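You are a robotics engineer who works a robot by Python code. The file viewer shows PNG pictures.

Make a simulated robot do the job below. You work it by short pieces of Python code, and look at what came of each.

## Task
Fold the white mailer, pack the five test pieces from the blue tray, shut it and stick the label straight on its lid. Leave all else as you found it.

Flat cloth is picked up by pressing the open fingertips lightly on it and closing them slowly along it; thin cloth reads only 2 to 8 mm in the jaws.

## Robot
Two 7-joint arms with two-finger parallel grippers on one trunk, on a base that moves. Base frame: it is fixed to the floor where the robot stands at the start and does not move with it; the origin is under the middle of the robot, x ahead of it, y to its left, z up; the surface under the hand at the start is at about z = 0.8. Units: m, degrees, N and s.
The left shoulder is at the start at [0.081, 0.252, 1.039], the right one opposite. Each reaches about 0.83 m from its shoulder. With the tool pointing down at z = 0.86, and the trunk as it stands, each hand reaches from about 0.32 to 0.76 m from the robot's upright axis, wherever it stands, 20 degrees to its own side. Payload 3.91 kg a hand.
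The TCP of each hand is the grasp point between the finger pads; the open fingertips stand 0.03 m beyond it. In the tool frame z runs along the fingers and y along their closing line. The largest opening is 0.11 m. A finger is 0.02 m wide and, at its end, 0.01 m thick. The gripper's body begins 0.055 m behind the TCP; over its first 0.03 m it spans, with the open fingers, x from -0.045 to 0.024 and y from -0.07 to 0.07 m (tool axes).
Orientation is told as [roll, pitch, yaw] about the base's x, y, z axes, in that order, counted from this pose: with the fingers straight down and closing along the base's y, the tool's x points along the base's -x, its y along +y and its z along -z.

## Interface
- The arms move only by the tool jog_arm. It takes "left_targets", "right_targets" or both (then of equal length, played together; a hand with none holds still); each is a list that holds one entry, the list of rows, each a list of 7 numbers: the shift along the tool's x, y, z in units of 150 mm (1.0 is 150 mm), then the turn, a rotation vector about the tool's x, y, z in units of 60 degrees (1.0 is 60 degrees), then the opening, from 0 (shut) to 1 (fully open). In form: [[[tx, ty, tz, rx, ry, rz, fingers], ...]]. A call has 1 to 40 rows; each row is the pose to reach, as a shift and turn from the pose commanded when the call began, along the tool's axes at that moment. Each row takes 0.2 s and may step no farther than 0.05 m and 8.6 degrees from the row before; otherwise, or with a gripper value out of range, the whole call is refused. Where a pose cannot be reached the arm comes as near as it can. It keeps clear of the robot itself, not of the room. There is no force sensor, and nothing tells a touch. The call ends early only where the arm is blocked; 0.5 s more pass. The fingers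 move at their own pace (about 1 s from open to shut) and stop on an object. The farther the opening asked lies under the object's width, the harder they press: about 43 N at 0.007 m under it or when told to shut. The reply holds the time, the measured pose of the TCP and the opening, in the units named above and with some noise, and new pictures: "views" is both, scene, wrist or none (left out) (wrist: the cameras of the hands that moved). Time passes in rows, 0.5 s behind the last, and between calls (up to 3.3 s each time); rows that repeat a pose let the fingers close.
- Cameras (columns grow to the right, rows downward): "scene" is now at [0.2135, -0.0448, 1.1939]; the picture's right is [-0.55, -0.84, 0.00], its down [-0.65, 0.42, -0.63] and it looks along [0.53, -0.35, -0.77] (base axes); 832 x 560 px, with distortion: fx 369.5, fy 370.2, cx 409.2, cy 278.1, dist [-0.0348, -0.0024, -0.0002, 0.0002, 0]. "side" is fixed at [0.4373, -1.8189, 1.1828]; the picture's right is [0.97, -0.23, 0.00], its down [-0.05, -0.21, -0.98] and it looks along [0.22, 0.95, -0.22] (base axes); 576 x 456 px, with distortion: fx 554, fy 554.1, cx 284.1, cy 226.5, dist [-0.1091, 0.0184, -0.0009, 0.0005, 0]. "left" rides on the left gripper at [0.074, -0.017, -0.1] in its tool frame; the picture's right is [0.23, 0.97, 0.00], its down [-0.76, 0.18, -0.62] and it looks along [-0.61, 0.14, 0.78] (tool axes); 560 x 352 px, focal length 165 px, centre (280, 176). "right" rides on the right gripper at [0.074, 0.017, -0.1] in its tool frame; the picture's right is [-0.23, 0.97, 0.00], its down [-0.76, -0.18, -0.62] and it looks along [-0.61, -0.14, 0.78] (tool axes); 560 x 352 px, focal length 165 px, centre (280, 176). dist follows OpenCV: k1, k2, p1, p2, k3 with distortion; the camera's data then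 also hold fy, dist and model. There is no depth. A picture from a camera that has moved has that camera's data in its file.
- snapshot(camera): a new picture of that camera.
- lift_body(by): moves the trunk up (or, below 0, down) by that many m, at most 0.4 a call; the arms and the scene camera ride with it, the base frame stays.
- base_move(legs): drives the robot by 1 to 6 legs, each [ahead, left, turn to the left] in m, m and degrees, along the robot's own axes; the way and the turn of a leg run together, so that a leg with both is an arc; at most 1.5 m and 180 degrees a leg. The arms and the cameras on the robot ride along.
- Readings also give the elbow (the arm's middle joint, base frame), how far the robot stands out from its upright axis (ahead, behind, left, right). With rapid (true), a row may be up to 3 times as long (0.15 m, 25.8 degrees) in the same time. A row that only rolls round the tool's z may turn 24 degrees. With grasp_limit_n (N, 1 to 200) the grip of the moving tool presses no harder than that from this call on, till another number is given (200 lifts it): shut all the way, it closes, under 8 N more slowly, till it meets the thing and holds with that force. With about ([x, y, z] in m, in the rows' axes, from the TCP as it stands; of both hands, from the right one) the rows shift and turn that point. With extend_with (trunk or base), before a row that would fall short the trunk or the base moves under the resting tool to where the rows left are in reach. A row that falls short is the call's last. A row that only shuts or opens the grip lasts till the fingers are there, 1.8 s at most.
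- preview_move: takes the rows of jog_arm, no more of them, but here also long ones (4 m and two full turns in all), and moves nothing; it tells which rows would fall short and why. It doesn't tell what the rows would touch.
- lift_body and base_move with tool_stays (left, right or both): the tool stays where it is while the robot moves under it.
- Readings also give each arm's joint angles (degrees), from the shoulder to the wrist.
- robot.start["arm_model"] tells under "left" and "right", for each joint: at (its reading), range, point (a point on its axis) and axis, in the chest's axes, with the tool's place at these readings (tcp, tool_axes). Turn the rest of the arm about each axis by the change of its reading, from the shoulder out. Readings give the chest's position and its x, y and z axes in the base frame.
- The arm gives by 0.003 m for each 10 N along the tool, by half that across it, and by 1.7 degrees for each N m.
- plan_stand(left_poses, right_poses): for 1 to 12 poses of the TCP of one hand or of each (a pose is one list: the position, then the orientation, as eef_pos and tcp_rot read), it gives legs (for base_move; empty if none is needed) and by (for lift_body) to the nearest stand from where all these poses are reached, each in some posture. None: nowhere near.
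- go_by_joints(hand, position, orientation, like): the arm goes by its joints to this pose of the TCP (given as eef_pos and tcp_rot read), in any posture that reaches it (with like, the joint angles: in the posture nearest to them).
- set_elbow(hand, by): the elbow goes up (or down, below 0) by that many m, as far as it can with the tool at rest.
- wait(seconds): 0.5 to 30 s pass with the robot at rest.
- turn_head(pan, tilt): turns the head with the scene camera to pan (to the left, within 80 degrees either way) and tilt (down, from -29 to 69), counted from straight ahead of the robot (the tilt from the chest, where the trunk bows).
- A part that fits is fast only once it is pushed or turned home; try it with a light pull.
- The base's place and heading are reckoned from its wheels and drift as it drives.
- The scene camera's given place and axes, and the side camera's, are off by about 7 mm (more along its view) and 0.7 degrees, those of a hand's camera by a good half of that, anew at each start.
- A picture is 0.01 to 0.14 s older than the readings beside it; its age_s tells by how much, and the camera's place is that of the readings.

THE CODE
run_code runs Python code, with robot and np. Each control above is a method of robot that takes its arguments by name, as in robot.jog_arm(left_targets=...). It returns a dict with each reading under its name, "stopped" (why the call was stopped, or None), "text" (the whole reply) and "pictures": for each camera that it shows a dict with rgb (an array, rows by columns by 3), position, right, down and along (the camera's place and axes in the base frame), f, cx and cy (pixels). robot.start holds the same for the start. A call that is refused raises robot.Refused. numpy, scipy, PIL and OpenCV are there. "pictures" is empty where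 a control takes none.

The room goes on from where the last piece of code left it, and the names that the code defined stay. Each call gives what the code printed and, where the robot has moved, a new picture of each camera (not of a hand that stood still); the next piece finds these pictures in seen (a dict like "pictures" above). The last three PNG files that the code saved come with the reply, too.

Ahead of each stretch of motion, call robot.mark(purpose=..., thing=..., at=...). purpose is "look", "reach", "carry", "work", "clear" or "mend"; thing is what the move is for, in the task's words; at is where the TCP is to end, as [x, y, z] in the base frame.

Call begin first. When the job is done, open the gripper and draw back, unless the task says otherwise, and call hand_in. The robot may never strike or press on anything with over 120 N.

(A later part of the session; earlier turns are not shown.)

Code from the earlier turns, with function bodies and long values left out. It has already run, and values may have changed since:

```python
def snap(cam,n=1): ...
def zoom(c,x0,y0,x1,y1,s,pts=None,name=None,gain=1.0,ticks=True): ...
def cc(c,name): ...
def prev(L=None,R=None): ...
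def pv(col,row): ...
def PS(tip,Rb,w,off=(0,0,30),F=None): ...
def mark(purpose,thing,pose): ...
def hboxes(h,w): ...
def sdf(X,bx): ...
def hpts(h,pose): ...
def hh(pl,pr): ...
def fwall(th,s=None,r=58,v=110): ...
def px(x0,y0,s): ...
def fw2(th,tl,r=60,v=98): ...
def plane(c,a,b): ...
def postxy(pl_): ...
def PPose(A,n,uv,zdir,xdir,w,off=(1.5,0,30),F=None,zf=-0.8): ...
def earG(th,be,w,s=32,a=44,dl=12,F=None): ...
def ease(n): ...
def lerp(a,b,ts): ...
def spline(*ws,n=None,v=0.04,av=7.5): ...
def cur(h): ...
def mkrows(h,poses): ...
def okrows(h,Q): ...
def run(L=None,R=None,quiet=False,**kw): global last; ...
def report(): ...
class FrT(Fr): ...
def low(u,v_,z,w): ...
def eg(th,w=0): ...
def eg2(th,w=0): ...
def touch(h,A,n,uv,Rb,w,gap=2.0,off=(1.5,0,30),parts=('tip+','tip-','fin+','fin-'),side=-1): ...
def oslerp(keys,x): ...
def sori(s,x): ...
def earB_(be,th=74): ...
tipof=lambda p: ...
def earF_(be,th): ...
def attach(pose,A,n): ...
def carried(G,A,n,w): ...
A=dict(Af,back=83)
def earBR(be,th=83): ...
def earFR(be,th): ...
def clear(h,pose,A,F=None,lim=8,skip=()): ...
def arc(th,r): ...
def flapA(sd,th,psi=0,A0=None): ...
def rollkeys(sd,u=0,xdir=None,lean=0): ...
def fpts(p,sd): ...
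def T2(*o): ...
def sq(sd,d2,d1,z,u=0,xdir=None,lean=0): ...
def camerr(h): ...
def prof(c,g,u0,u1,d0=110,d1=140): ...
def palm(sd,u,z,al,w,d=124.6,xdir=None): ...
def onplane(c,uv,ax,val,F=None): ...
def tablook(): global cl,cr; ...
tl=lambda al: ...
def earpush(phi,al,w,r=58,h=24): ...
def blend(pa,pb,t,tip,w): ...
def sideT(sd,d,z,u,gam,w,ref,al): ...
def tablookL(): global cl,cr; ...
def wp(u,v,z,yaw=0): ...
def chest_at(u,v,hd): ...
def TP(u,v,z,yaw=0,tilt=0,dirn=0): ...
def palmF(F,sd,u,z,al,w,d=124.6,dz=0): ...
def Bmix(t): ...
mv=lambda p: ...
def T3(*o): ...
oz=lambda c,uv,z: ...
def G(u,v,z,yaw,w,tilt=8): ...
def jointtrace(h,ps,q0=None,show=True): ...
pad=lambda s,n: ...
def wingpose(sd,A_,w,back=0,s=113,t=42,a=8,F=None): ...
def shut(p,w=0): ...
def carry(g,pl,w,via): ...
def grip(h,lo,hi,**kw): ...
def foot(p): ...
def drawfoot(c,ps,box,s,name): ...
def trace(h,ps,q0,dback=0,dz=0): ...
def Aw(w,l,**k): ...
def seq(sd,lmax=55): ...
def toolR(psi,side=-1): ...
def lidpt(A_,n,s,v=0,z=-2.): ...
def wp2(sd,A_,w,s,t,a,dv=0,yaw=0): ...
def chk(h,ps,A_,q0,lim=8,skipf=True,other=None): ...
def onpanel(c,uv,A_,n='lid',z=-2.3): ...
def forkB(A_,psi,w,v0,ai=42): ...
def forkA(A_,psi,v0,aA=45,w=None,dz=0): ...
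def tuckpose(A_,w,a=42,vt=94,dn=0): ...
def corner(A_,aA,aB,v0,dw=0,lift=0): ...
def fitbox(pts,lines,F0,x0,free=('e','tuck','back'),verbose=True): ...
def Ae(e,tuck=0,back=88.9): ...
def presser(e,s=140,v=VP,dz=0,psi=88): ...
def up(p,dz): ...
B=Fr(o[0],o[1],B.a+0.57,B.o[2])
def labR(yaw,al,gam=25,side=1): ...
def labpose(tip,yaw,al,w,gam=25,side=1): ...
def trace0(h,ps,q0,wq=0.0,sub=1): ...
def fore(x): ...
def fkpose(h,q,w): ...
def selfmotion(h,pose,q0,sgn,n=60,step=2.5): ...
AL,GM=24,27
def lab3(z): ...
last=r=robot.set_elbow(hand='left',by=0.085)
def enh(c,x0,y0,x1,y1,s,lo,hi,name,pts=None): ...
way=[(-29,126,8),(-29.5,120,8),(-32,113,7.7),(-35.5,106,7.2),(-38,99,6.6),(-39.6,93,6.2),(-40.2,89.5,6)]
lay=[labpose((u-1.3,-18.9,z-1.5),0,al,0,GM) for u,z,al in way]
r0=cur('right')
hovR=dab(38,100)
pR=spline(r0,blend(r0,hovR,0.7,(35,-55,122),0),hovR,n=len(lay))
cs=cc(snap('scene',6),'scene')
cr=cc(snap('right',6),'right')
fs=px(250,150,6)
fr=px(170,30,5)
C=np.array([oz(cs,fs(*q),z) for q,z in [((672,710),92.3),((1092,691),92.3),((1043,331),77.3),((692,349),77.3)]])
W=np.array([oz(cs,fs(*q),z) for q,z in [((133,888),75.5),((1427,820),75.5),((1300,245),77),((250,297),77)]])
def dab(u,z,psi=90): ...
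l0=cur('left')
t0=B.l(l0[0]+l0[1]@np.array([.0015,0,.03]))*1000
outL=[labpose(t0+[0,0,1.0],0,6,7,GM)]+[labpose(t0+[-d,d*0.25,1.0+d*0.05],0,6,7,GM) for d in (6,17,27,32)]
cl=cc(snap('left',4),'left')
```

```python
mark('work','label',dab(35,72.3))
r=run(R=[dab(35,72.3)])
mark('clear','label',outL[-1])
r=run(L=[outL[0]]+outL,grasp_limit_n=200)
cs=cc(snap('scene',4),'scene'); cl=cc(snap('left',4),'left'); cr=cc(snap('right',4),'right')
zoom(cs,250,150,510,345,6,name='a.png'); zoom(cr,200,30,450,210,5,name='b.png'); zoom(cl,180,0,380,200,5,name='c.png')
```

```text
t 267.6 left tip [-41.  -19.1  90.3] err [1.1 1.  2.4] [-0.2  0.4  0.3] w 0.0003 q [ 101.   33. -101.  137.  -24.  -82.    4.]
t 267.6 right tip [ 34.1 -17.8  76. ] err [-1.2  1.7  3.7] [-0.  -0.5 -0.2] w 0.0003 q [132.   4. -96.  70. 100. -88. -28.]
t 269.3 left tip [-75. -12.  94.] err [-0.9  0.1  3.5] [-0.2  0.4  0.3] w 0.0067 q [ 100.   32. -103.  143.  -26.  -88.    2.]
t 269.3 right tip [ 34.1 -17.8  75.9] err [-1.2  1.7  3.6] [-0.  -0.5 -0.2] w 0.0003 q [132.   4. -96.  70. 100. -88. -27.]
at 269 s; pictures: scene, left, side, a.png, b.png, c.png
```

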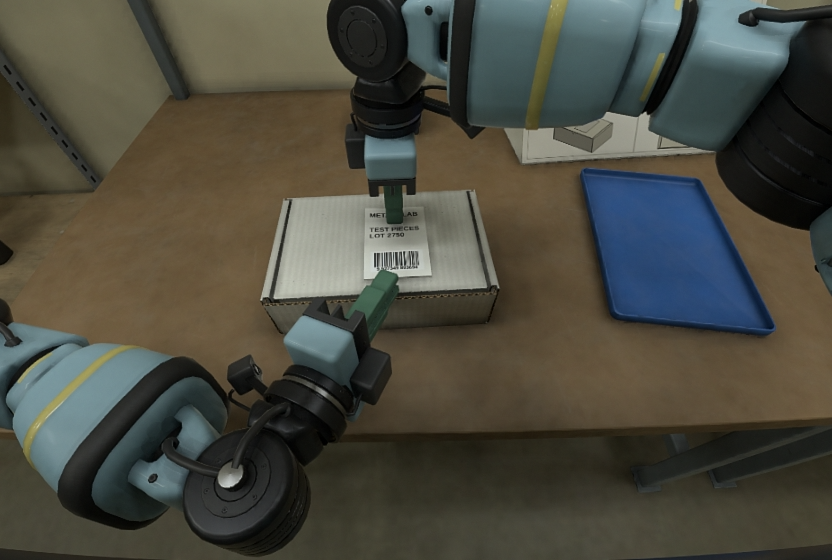

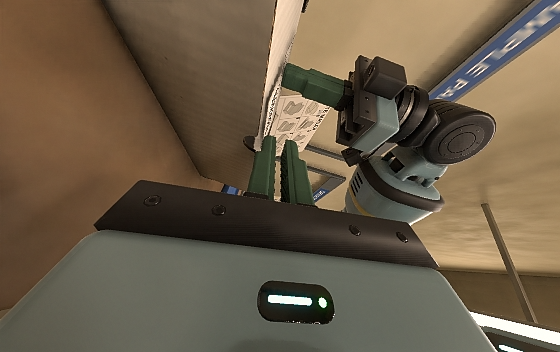

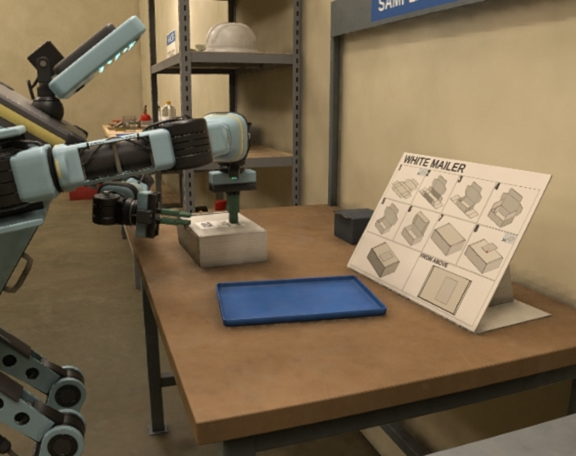

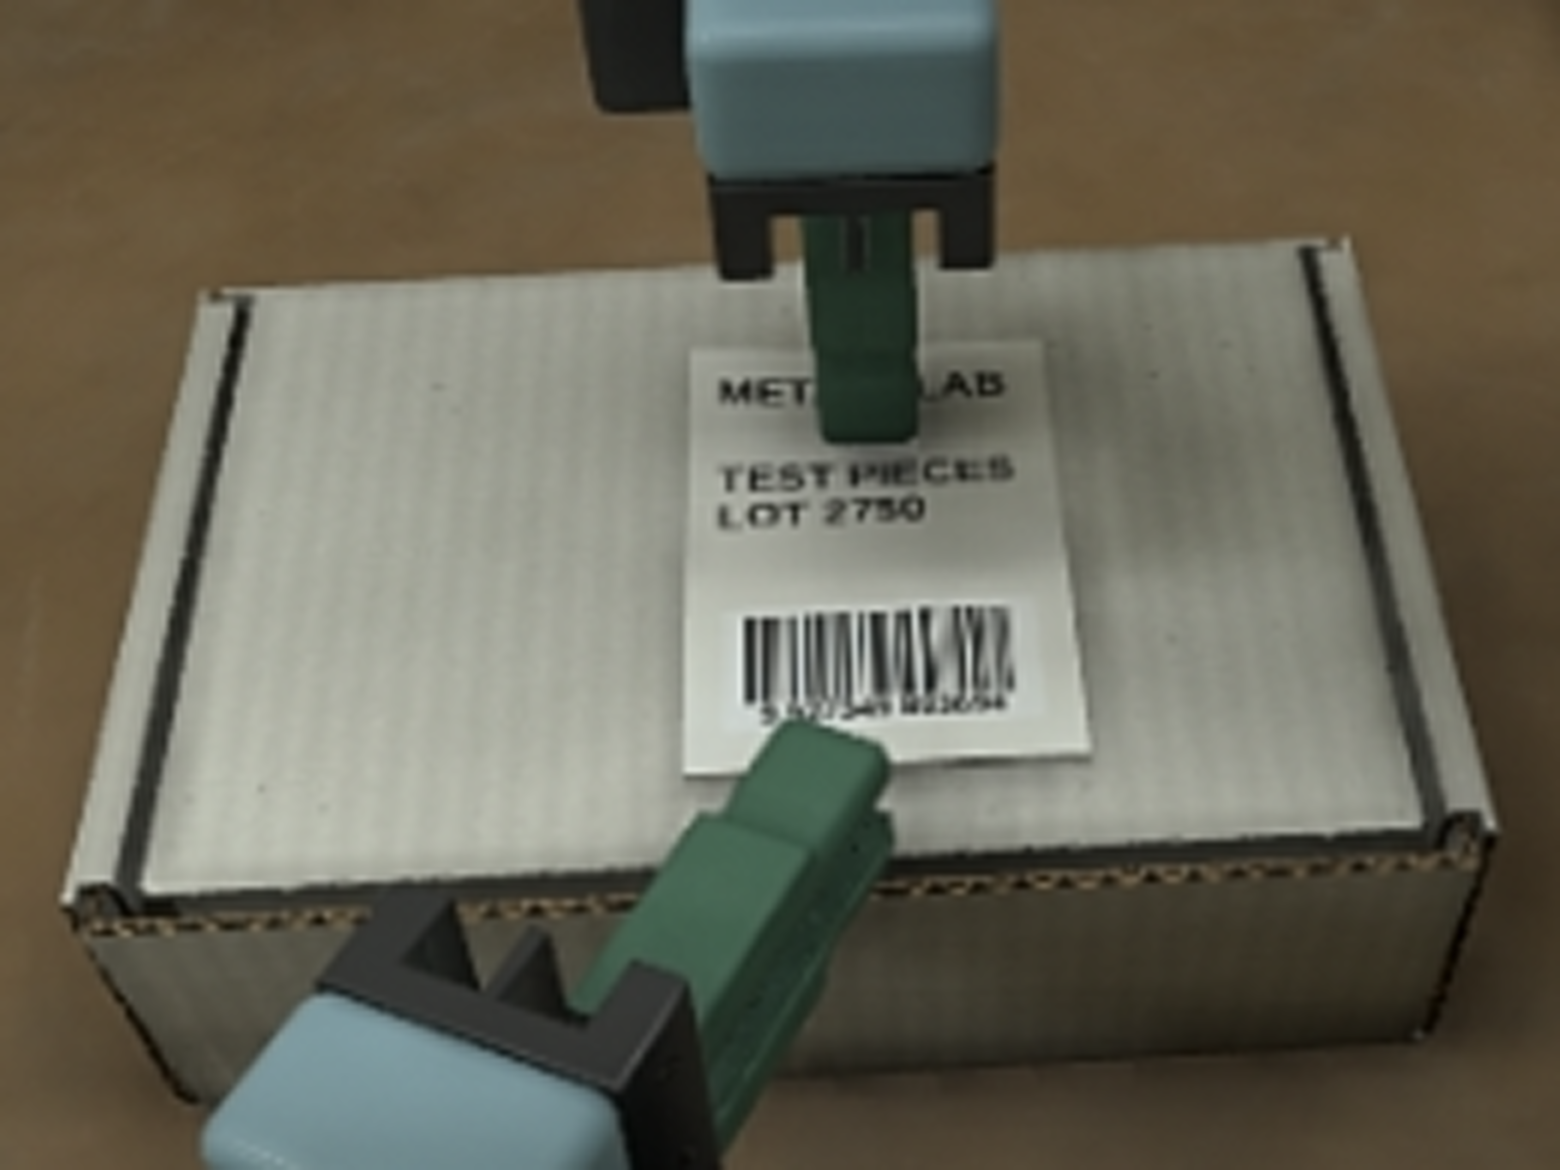

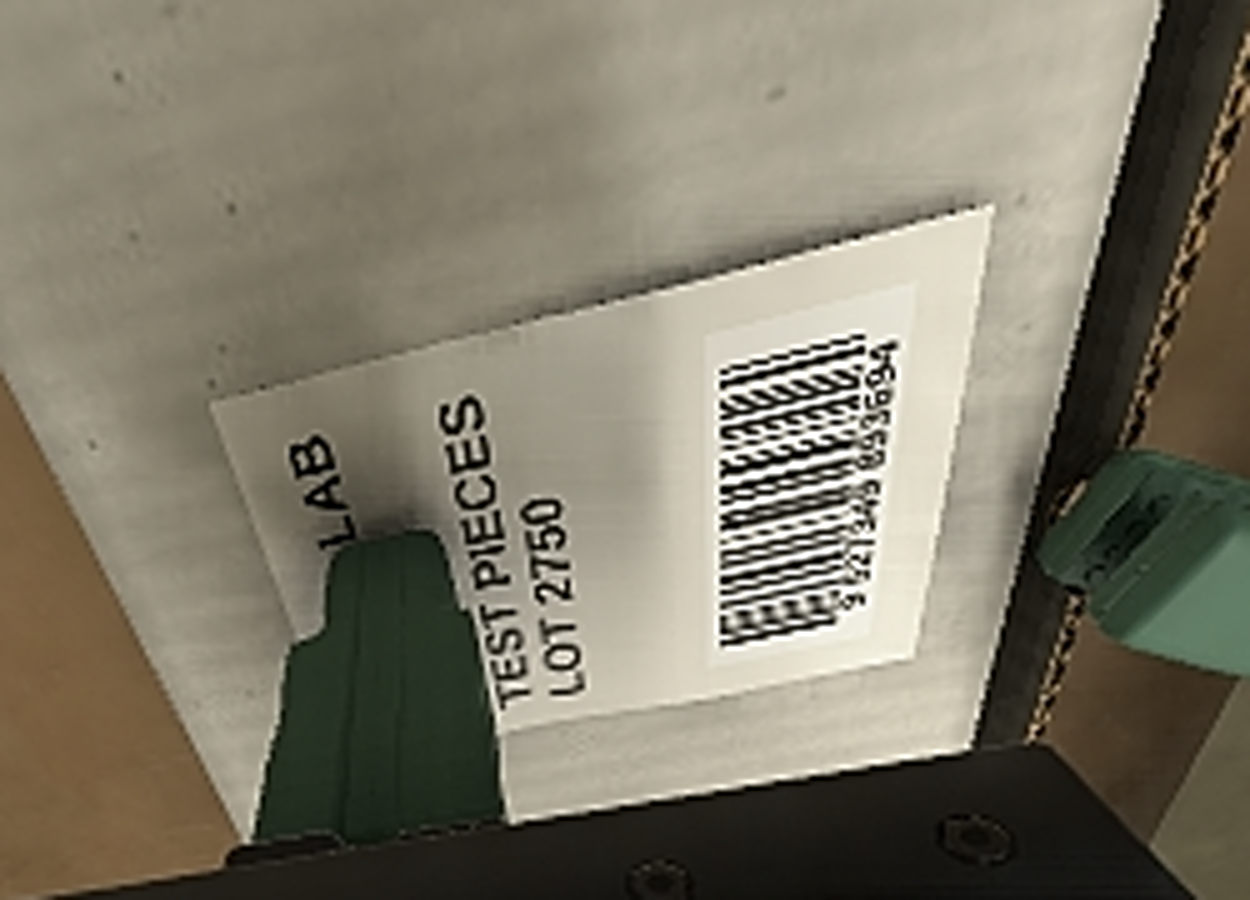

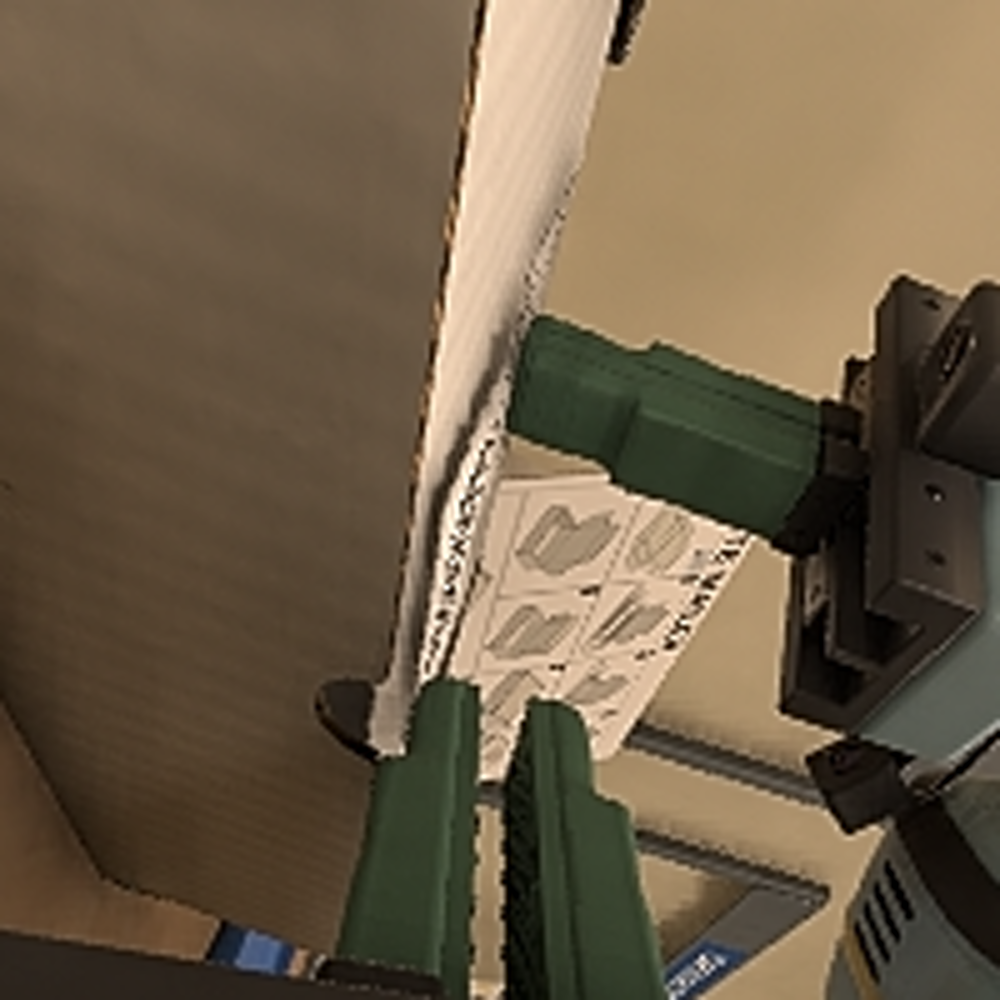

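```python
mark('work','label',dab(-4,72.5))
r=run(R=[dab(34,84),dab(16,89),dab(-2,84),dab(-4,77),dab(-4,72.5)])
cs=cc(snap('scene',4),'scene'); cl=cc(snap('left',4),'left'); cr=cc(snap('right',4),'right')
zoom(cs,250,150,510,345,6,name='a.png'); zoom(cr,160,30,410,210,5,name='b.png'); zoom(cl,220,0,340,170,7,name='c.png')
```

```text
t 270.4 left tip [-74.9 -12.2  94.2] err [-0.8 -0.1  3.6] [-0.3  0.3  0.3] w 0.0067 q [ 100.   33. -103.  142.  -27.  -88.    2.]
t 270.4 right tip [ -3.9 -18.1  74.5] err [-0.2  1.4  2. ] [-0.1 -0.5 -0.2] w 0.0003 q [133.   7. -96.  81. 100. -87. -20.]
at 270 s; pictures: scene, right, side, a.png, b.png, c.png
```

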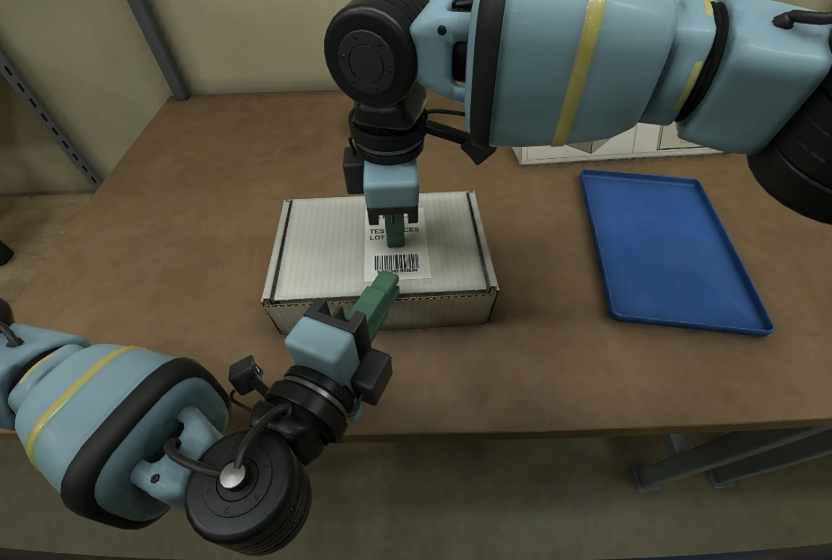

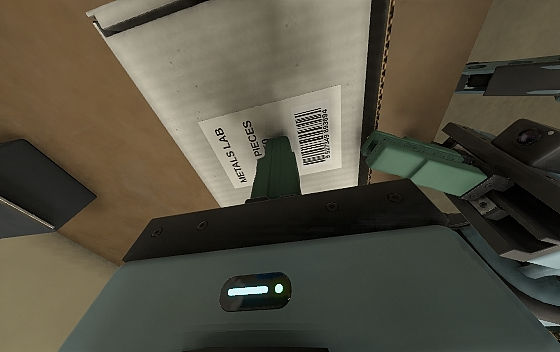

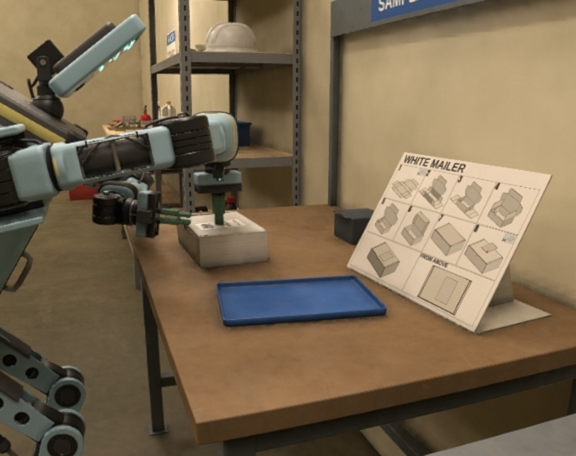

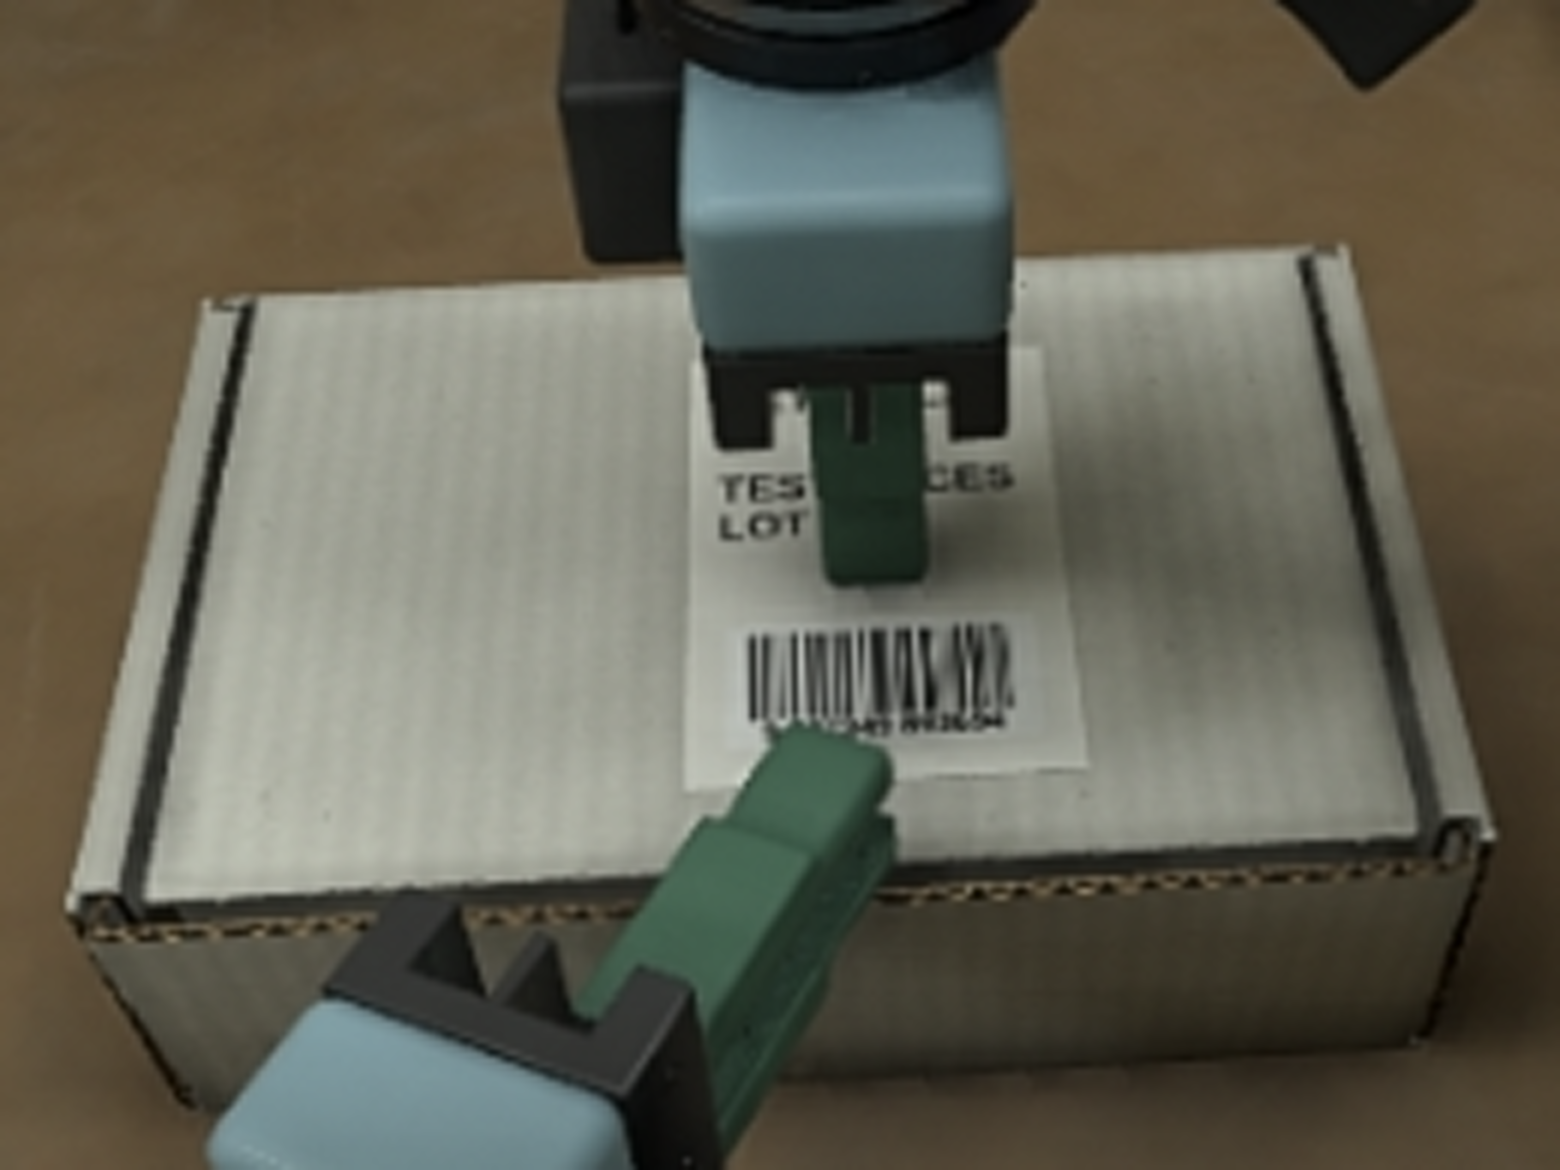

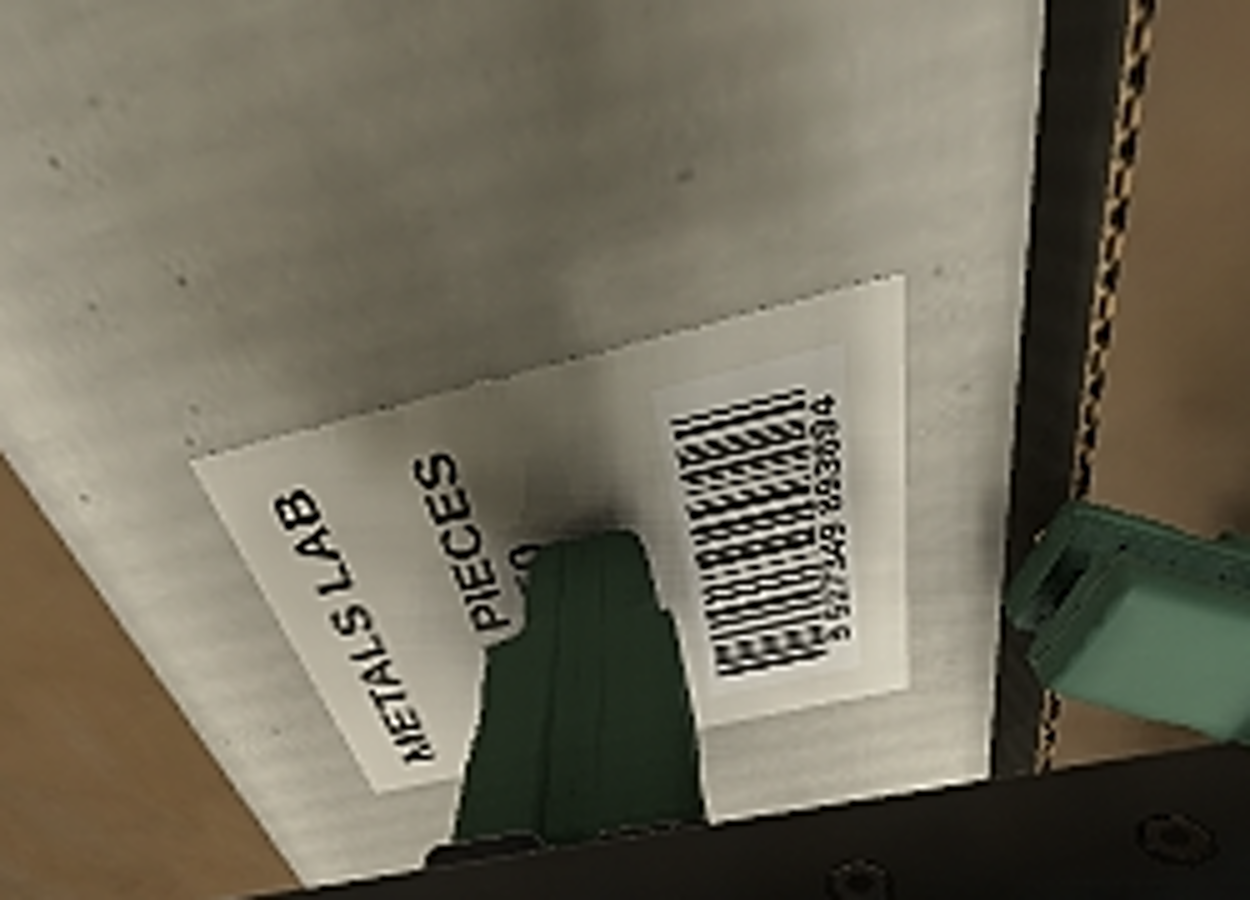

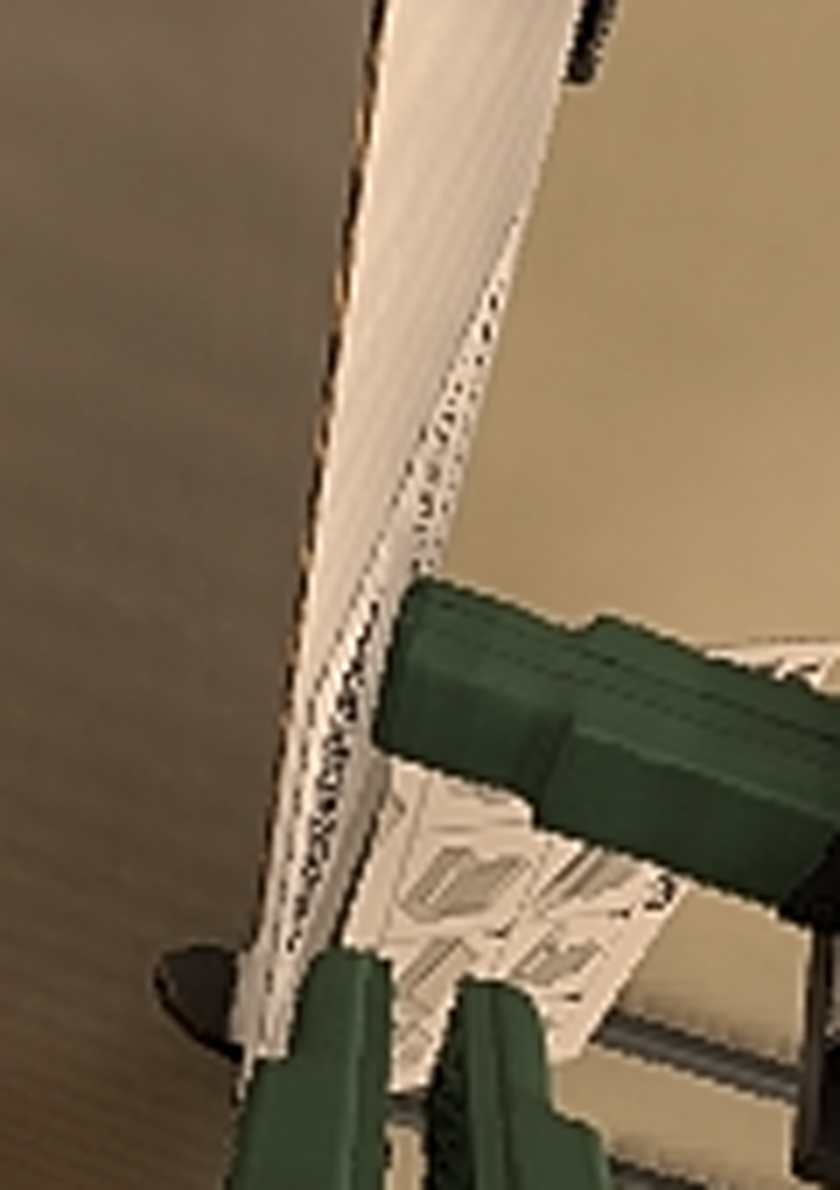

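```python
pR=[dab(-5,83),dab(-22,87),dab(-40,82),dab(-42,75),dab(-42,70.5)]
print([hh(cur('left'),p) for p in pR],prev(R=pR))
mark('work','label',pR[-1])
r=run(R=pR)
cs=cc(snap('scene',4),'scene'); cl=cc(snap('left',4),'left'); cr=cc(snap('right',4),'right')
zoom(cs,250,150,510,345,6,name='a.png'); zoom(cr,120,30,370,210,5,name='b.png')
```

```text
[50.0, 34.8, 17.5, 14.7, 14.7] every row is in reach
t 271.8 left tip [-75.4 -12.3  93.7] err [-1.2 -0.1  3.2] [-0.2  0.4  0.3] w 0.0067 q [ 100.   32. -103.  143.  -26.  -88.    2.]
t 271.8 right tip [-41.2 -19.9  73.4] err [ 0.5 -0.4  2.9] [-0.  -0.6 -0.2] w 0.0003 q [134.  10. -96.  91. 100. -86. -13.]
at 272 s; pictures: scene, right, side, a.png, b.png
```

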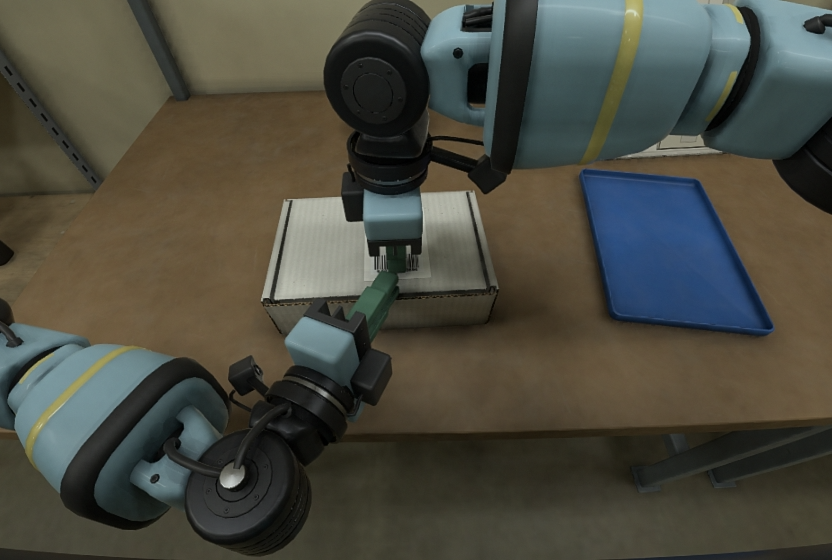

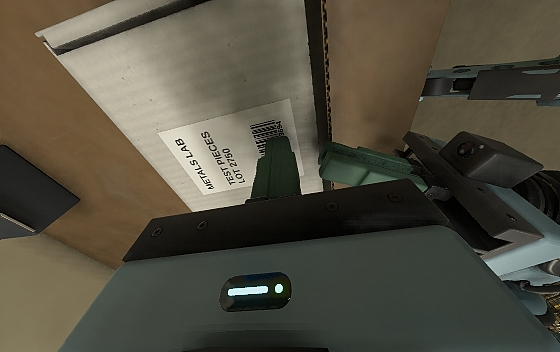

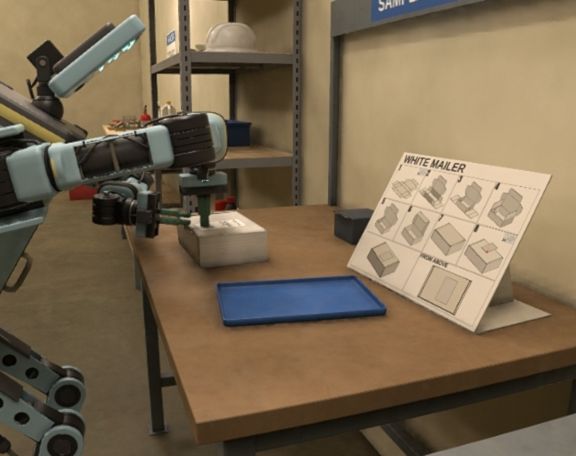

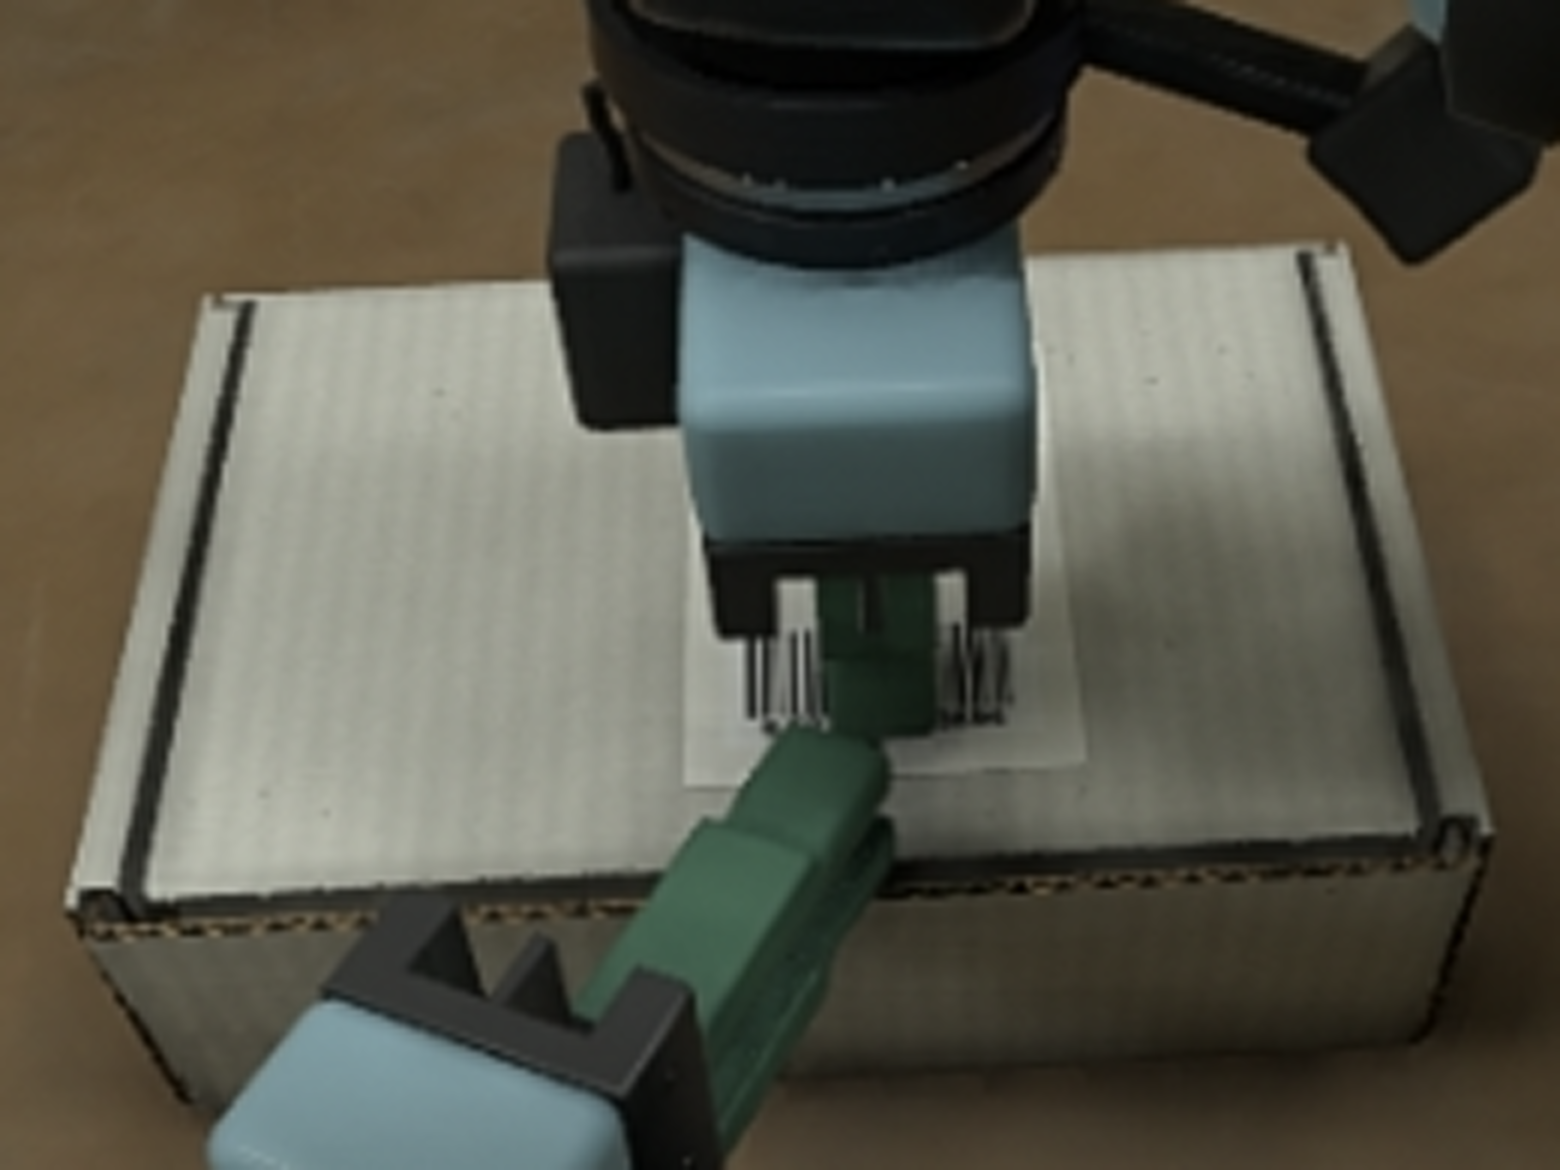

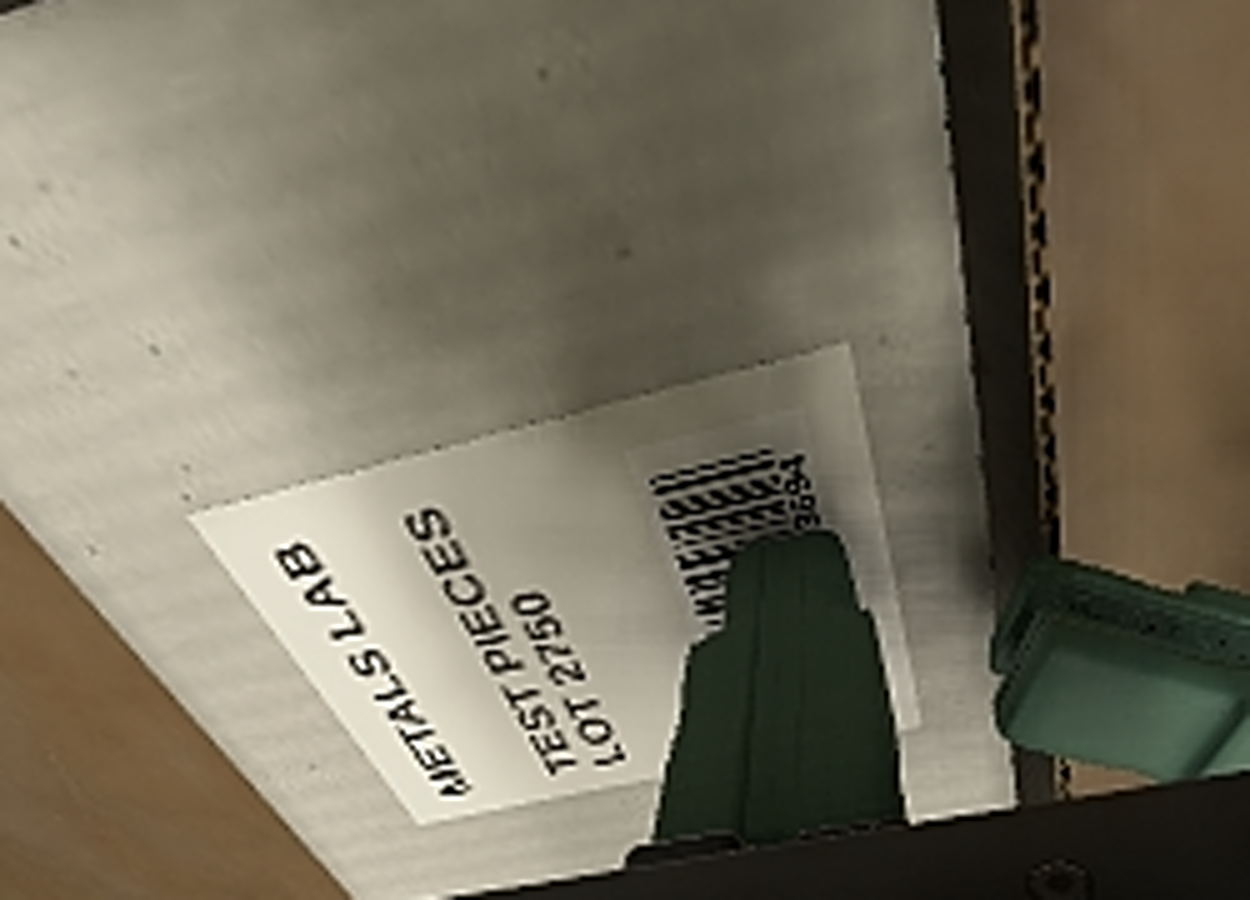

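```python
r0=cur('right')
endR=PS((-30,-200,190),toolR(84),60,off=(1.5,0,30))
pR=[dab(-42,82)]+spline(dab(-42,82),PS((-38,-32,120),toolR(89),0,off=(1.5,0,30)),PS((-32,-110,170),toolR(86),40,off=(1.5,0,30)),endR,v=0.04)
print([hh(cur('left'),p) for p in pR],prev(R=pR))
mark('clear','label',endR)
r=run(R=pR)
cs=cc(snap('scene',6),'scene'); cl=cc(snap('left',6),'left'); cd=cc(snap('side',6),'side')
zoom(cs,250,170,510,345,6,name='a.png'); zoom(cd,160,190,290,280,9,name='b.png'); zoom(cl,220,0,340,170,7,name='c.png')
```

```text
[16.0, 29.4, 54.6, 84.8, 118.7, 153.8, 188.7] every row is in reach
t 273.7 left tip [-74.7 -12.1  93.9] err [-0.6  0.1  3.4] [-0.2  0.4  0.3] w 0.0067 q [ 100.   32. -103.  143.  -26.  -88.    2.]
t 273.7 right tip [ -33.2 -198.4  191. ] err [-3.4  0.3  0.9] [-0.3 -0.4  0.2] w 0.0593 q [144.  37. -89. 104. 104. -97. -26.]
at 274 s; pictures: scene, right, side, a.png, b.png, c.png
```

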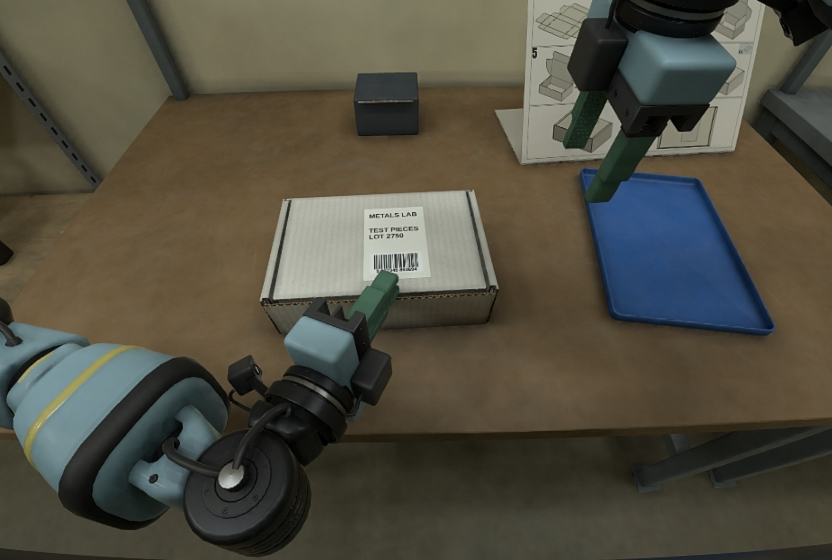

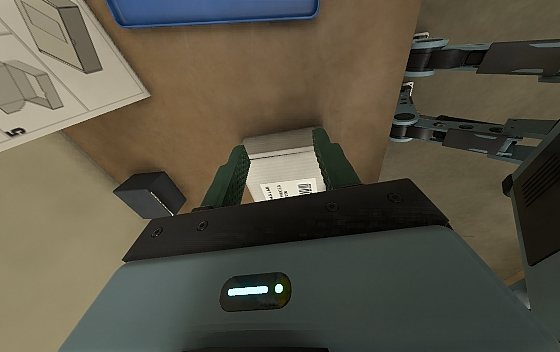

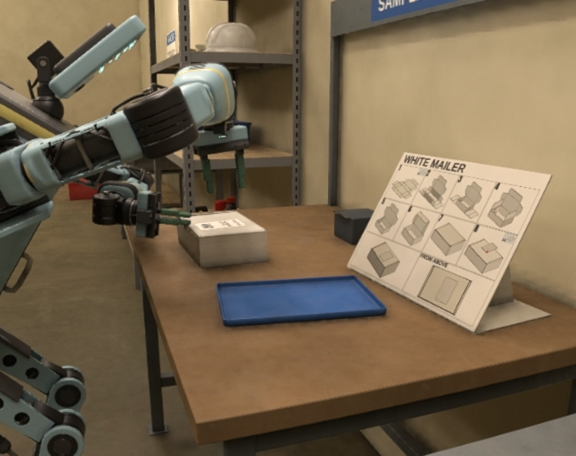

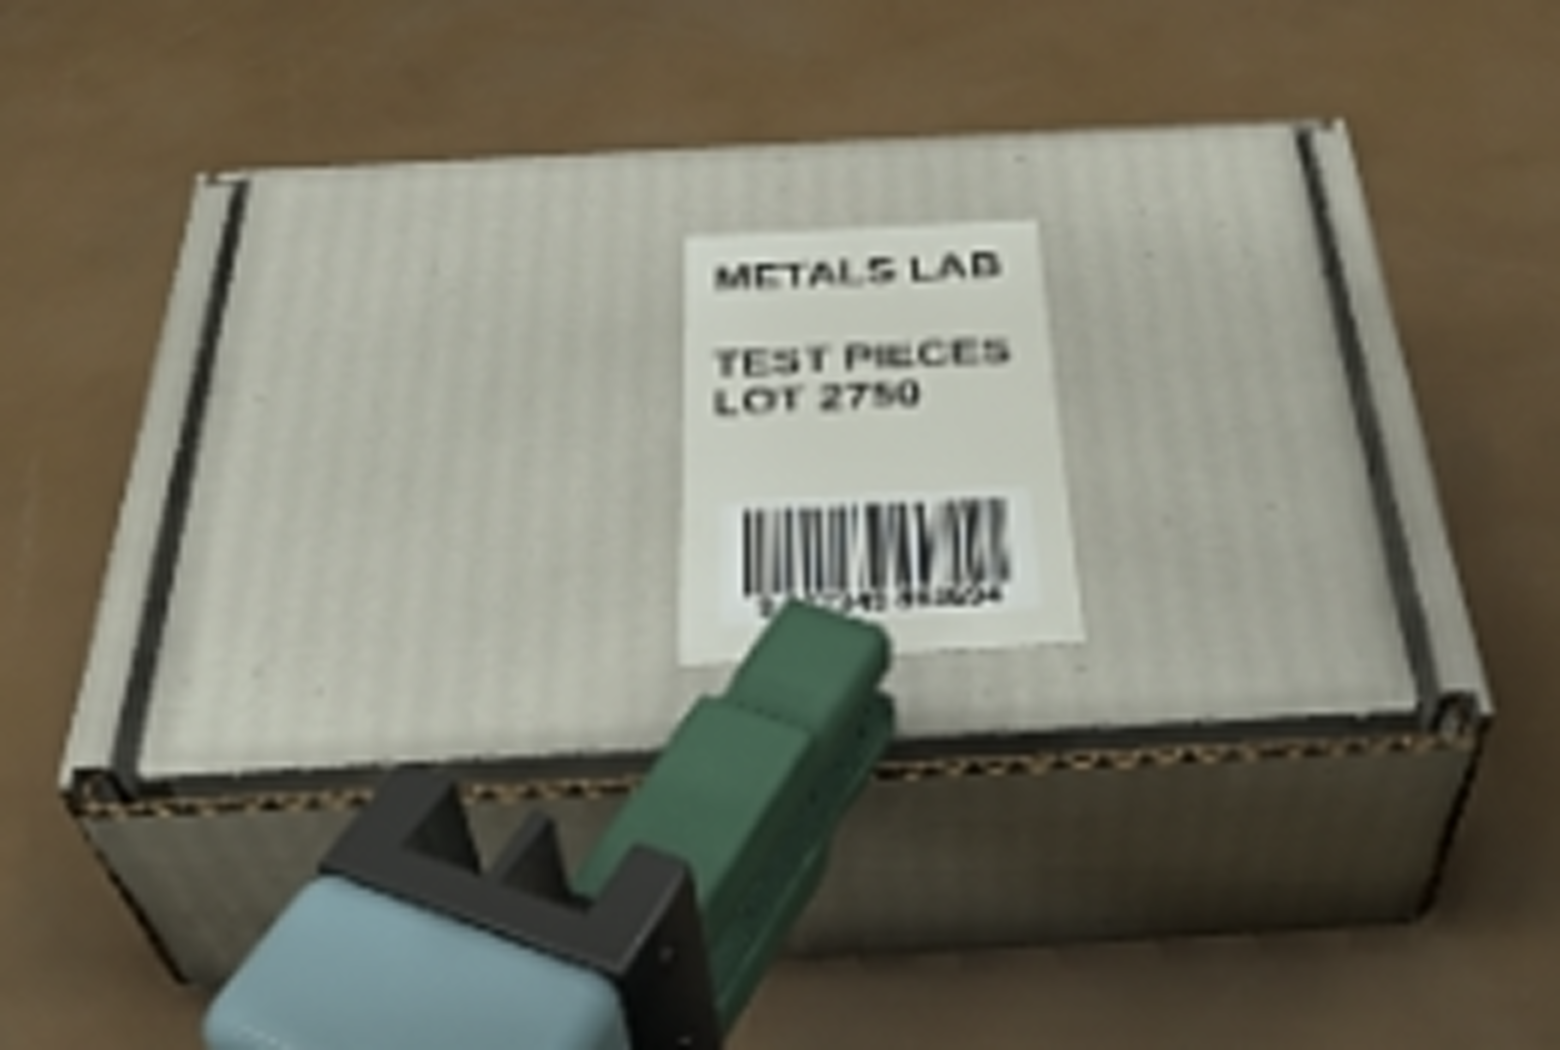

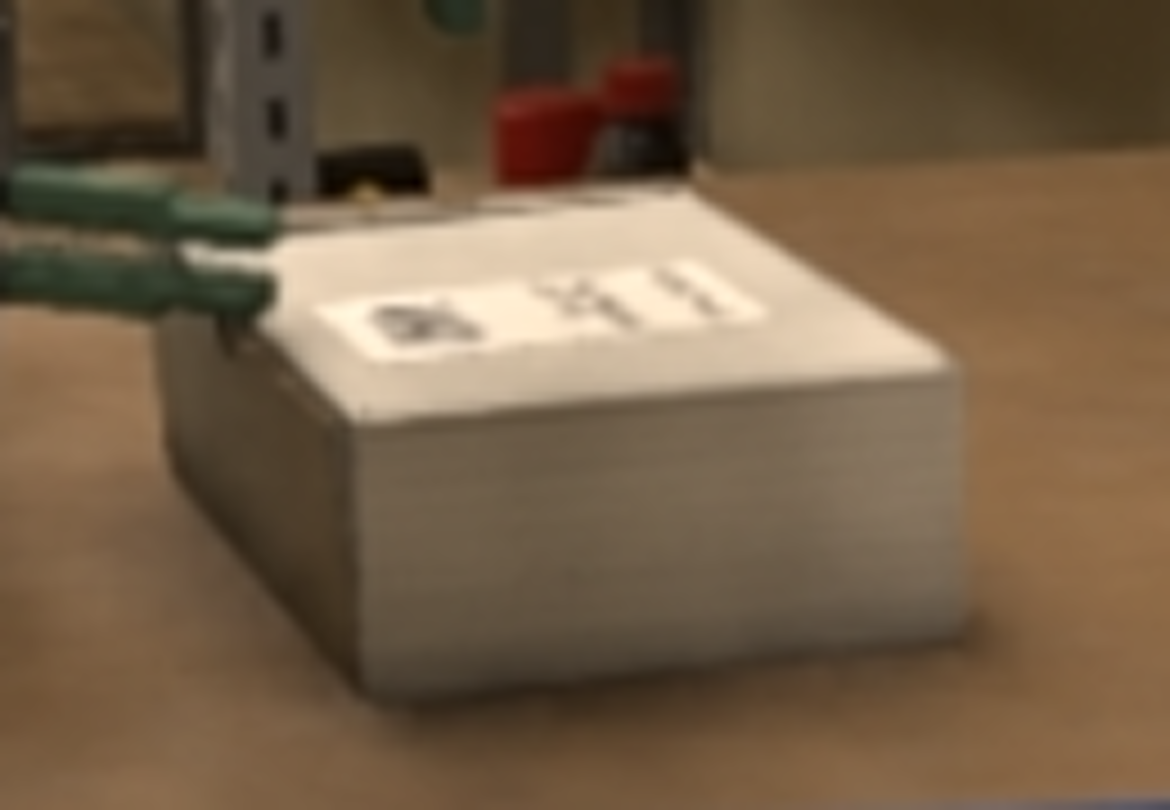

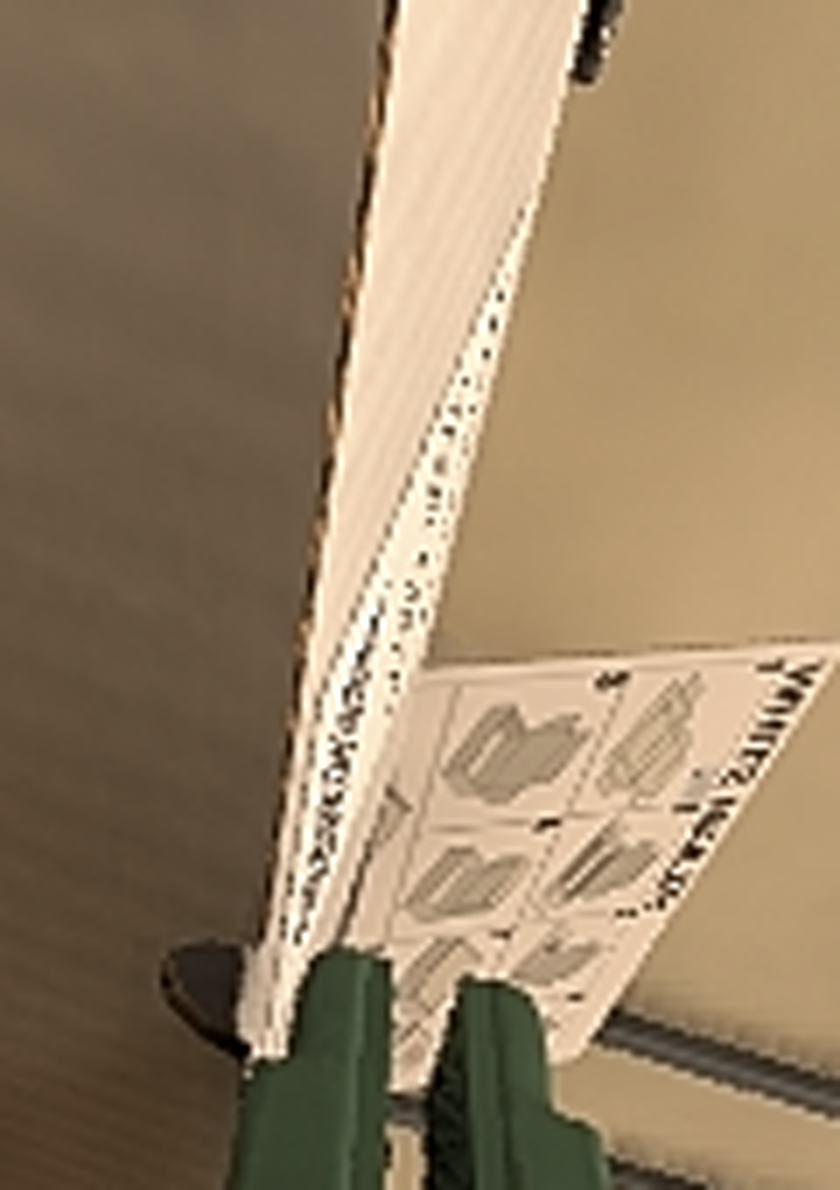

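```python
from PIL import Image
for cam in ['scene','side']:
    c=snap(cam,2); Image.fromarray(c['rgb']).save(f'pre_{cam}.png')
```

```text
at 274 s; pictures: pre_scene.png, pre_side.png
```

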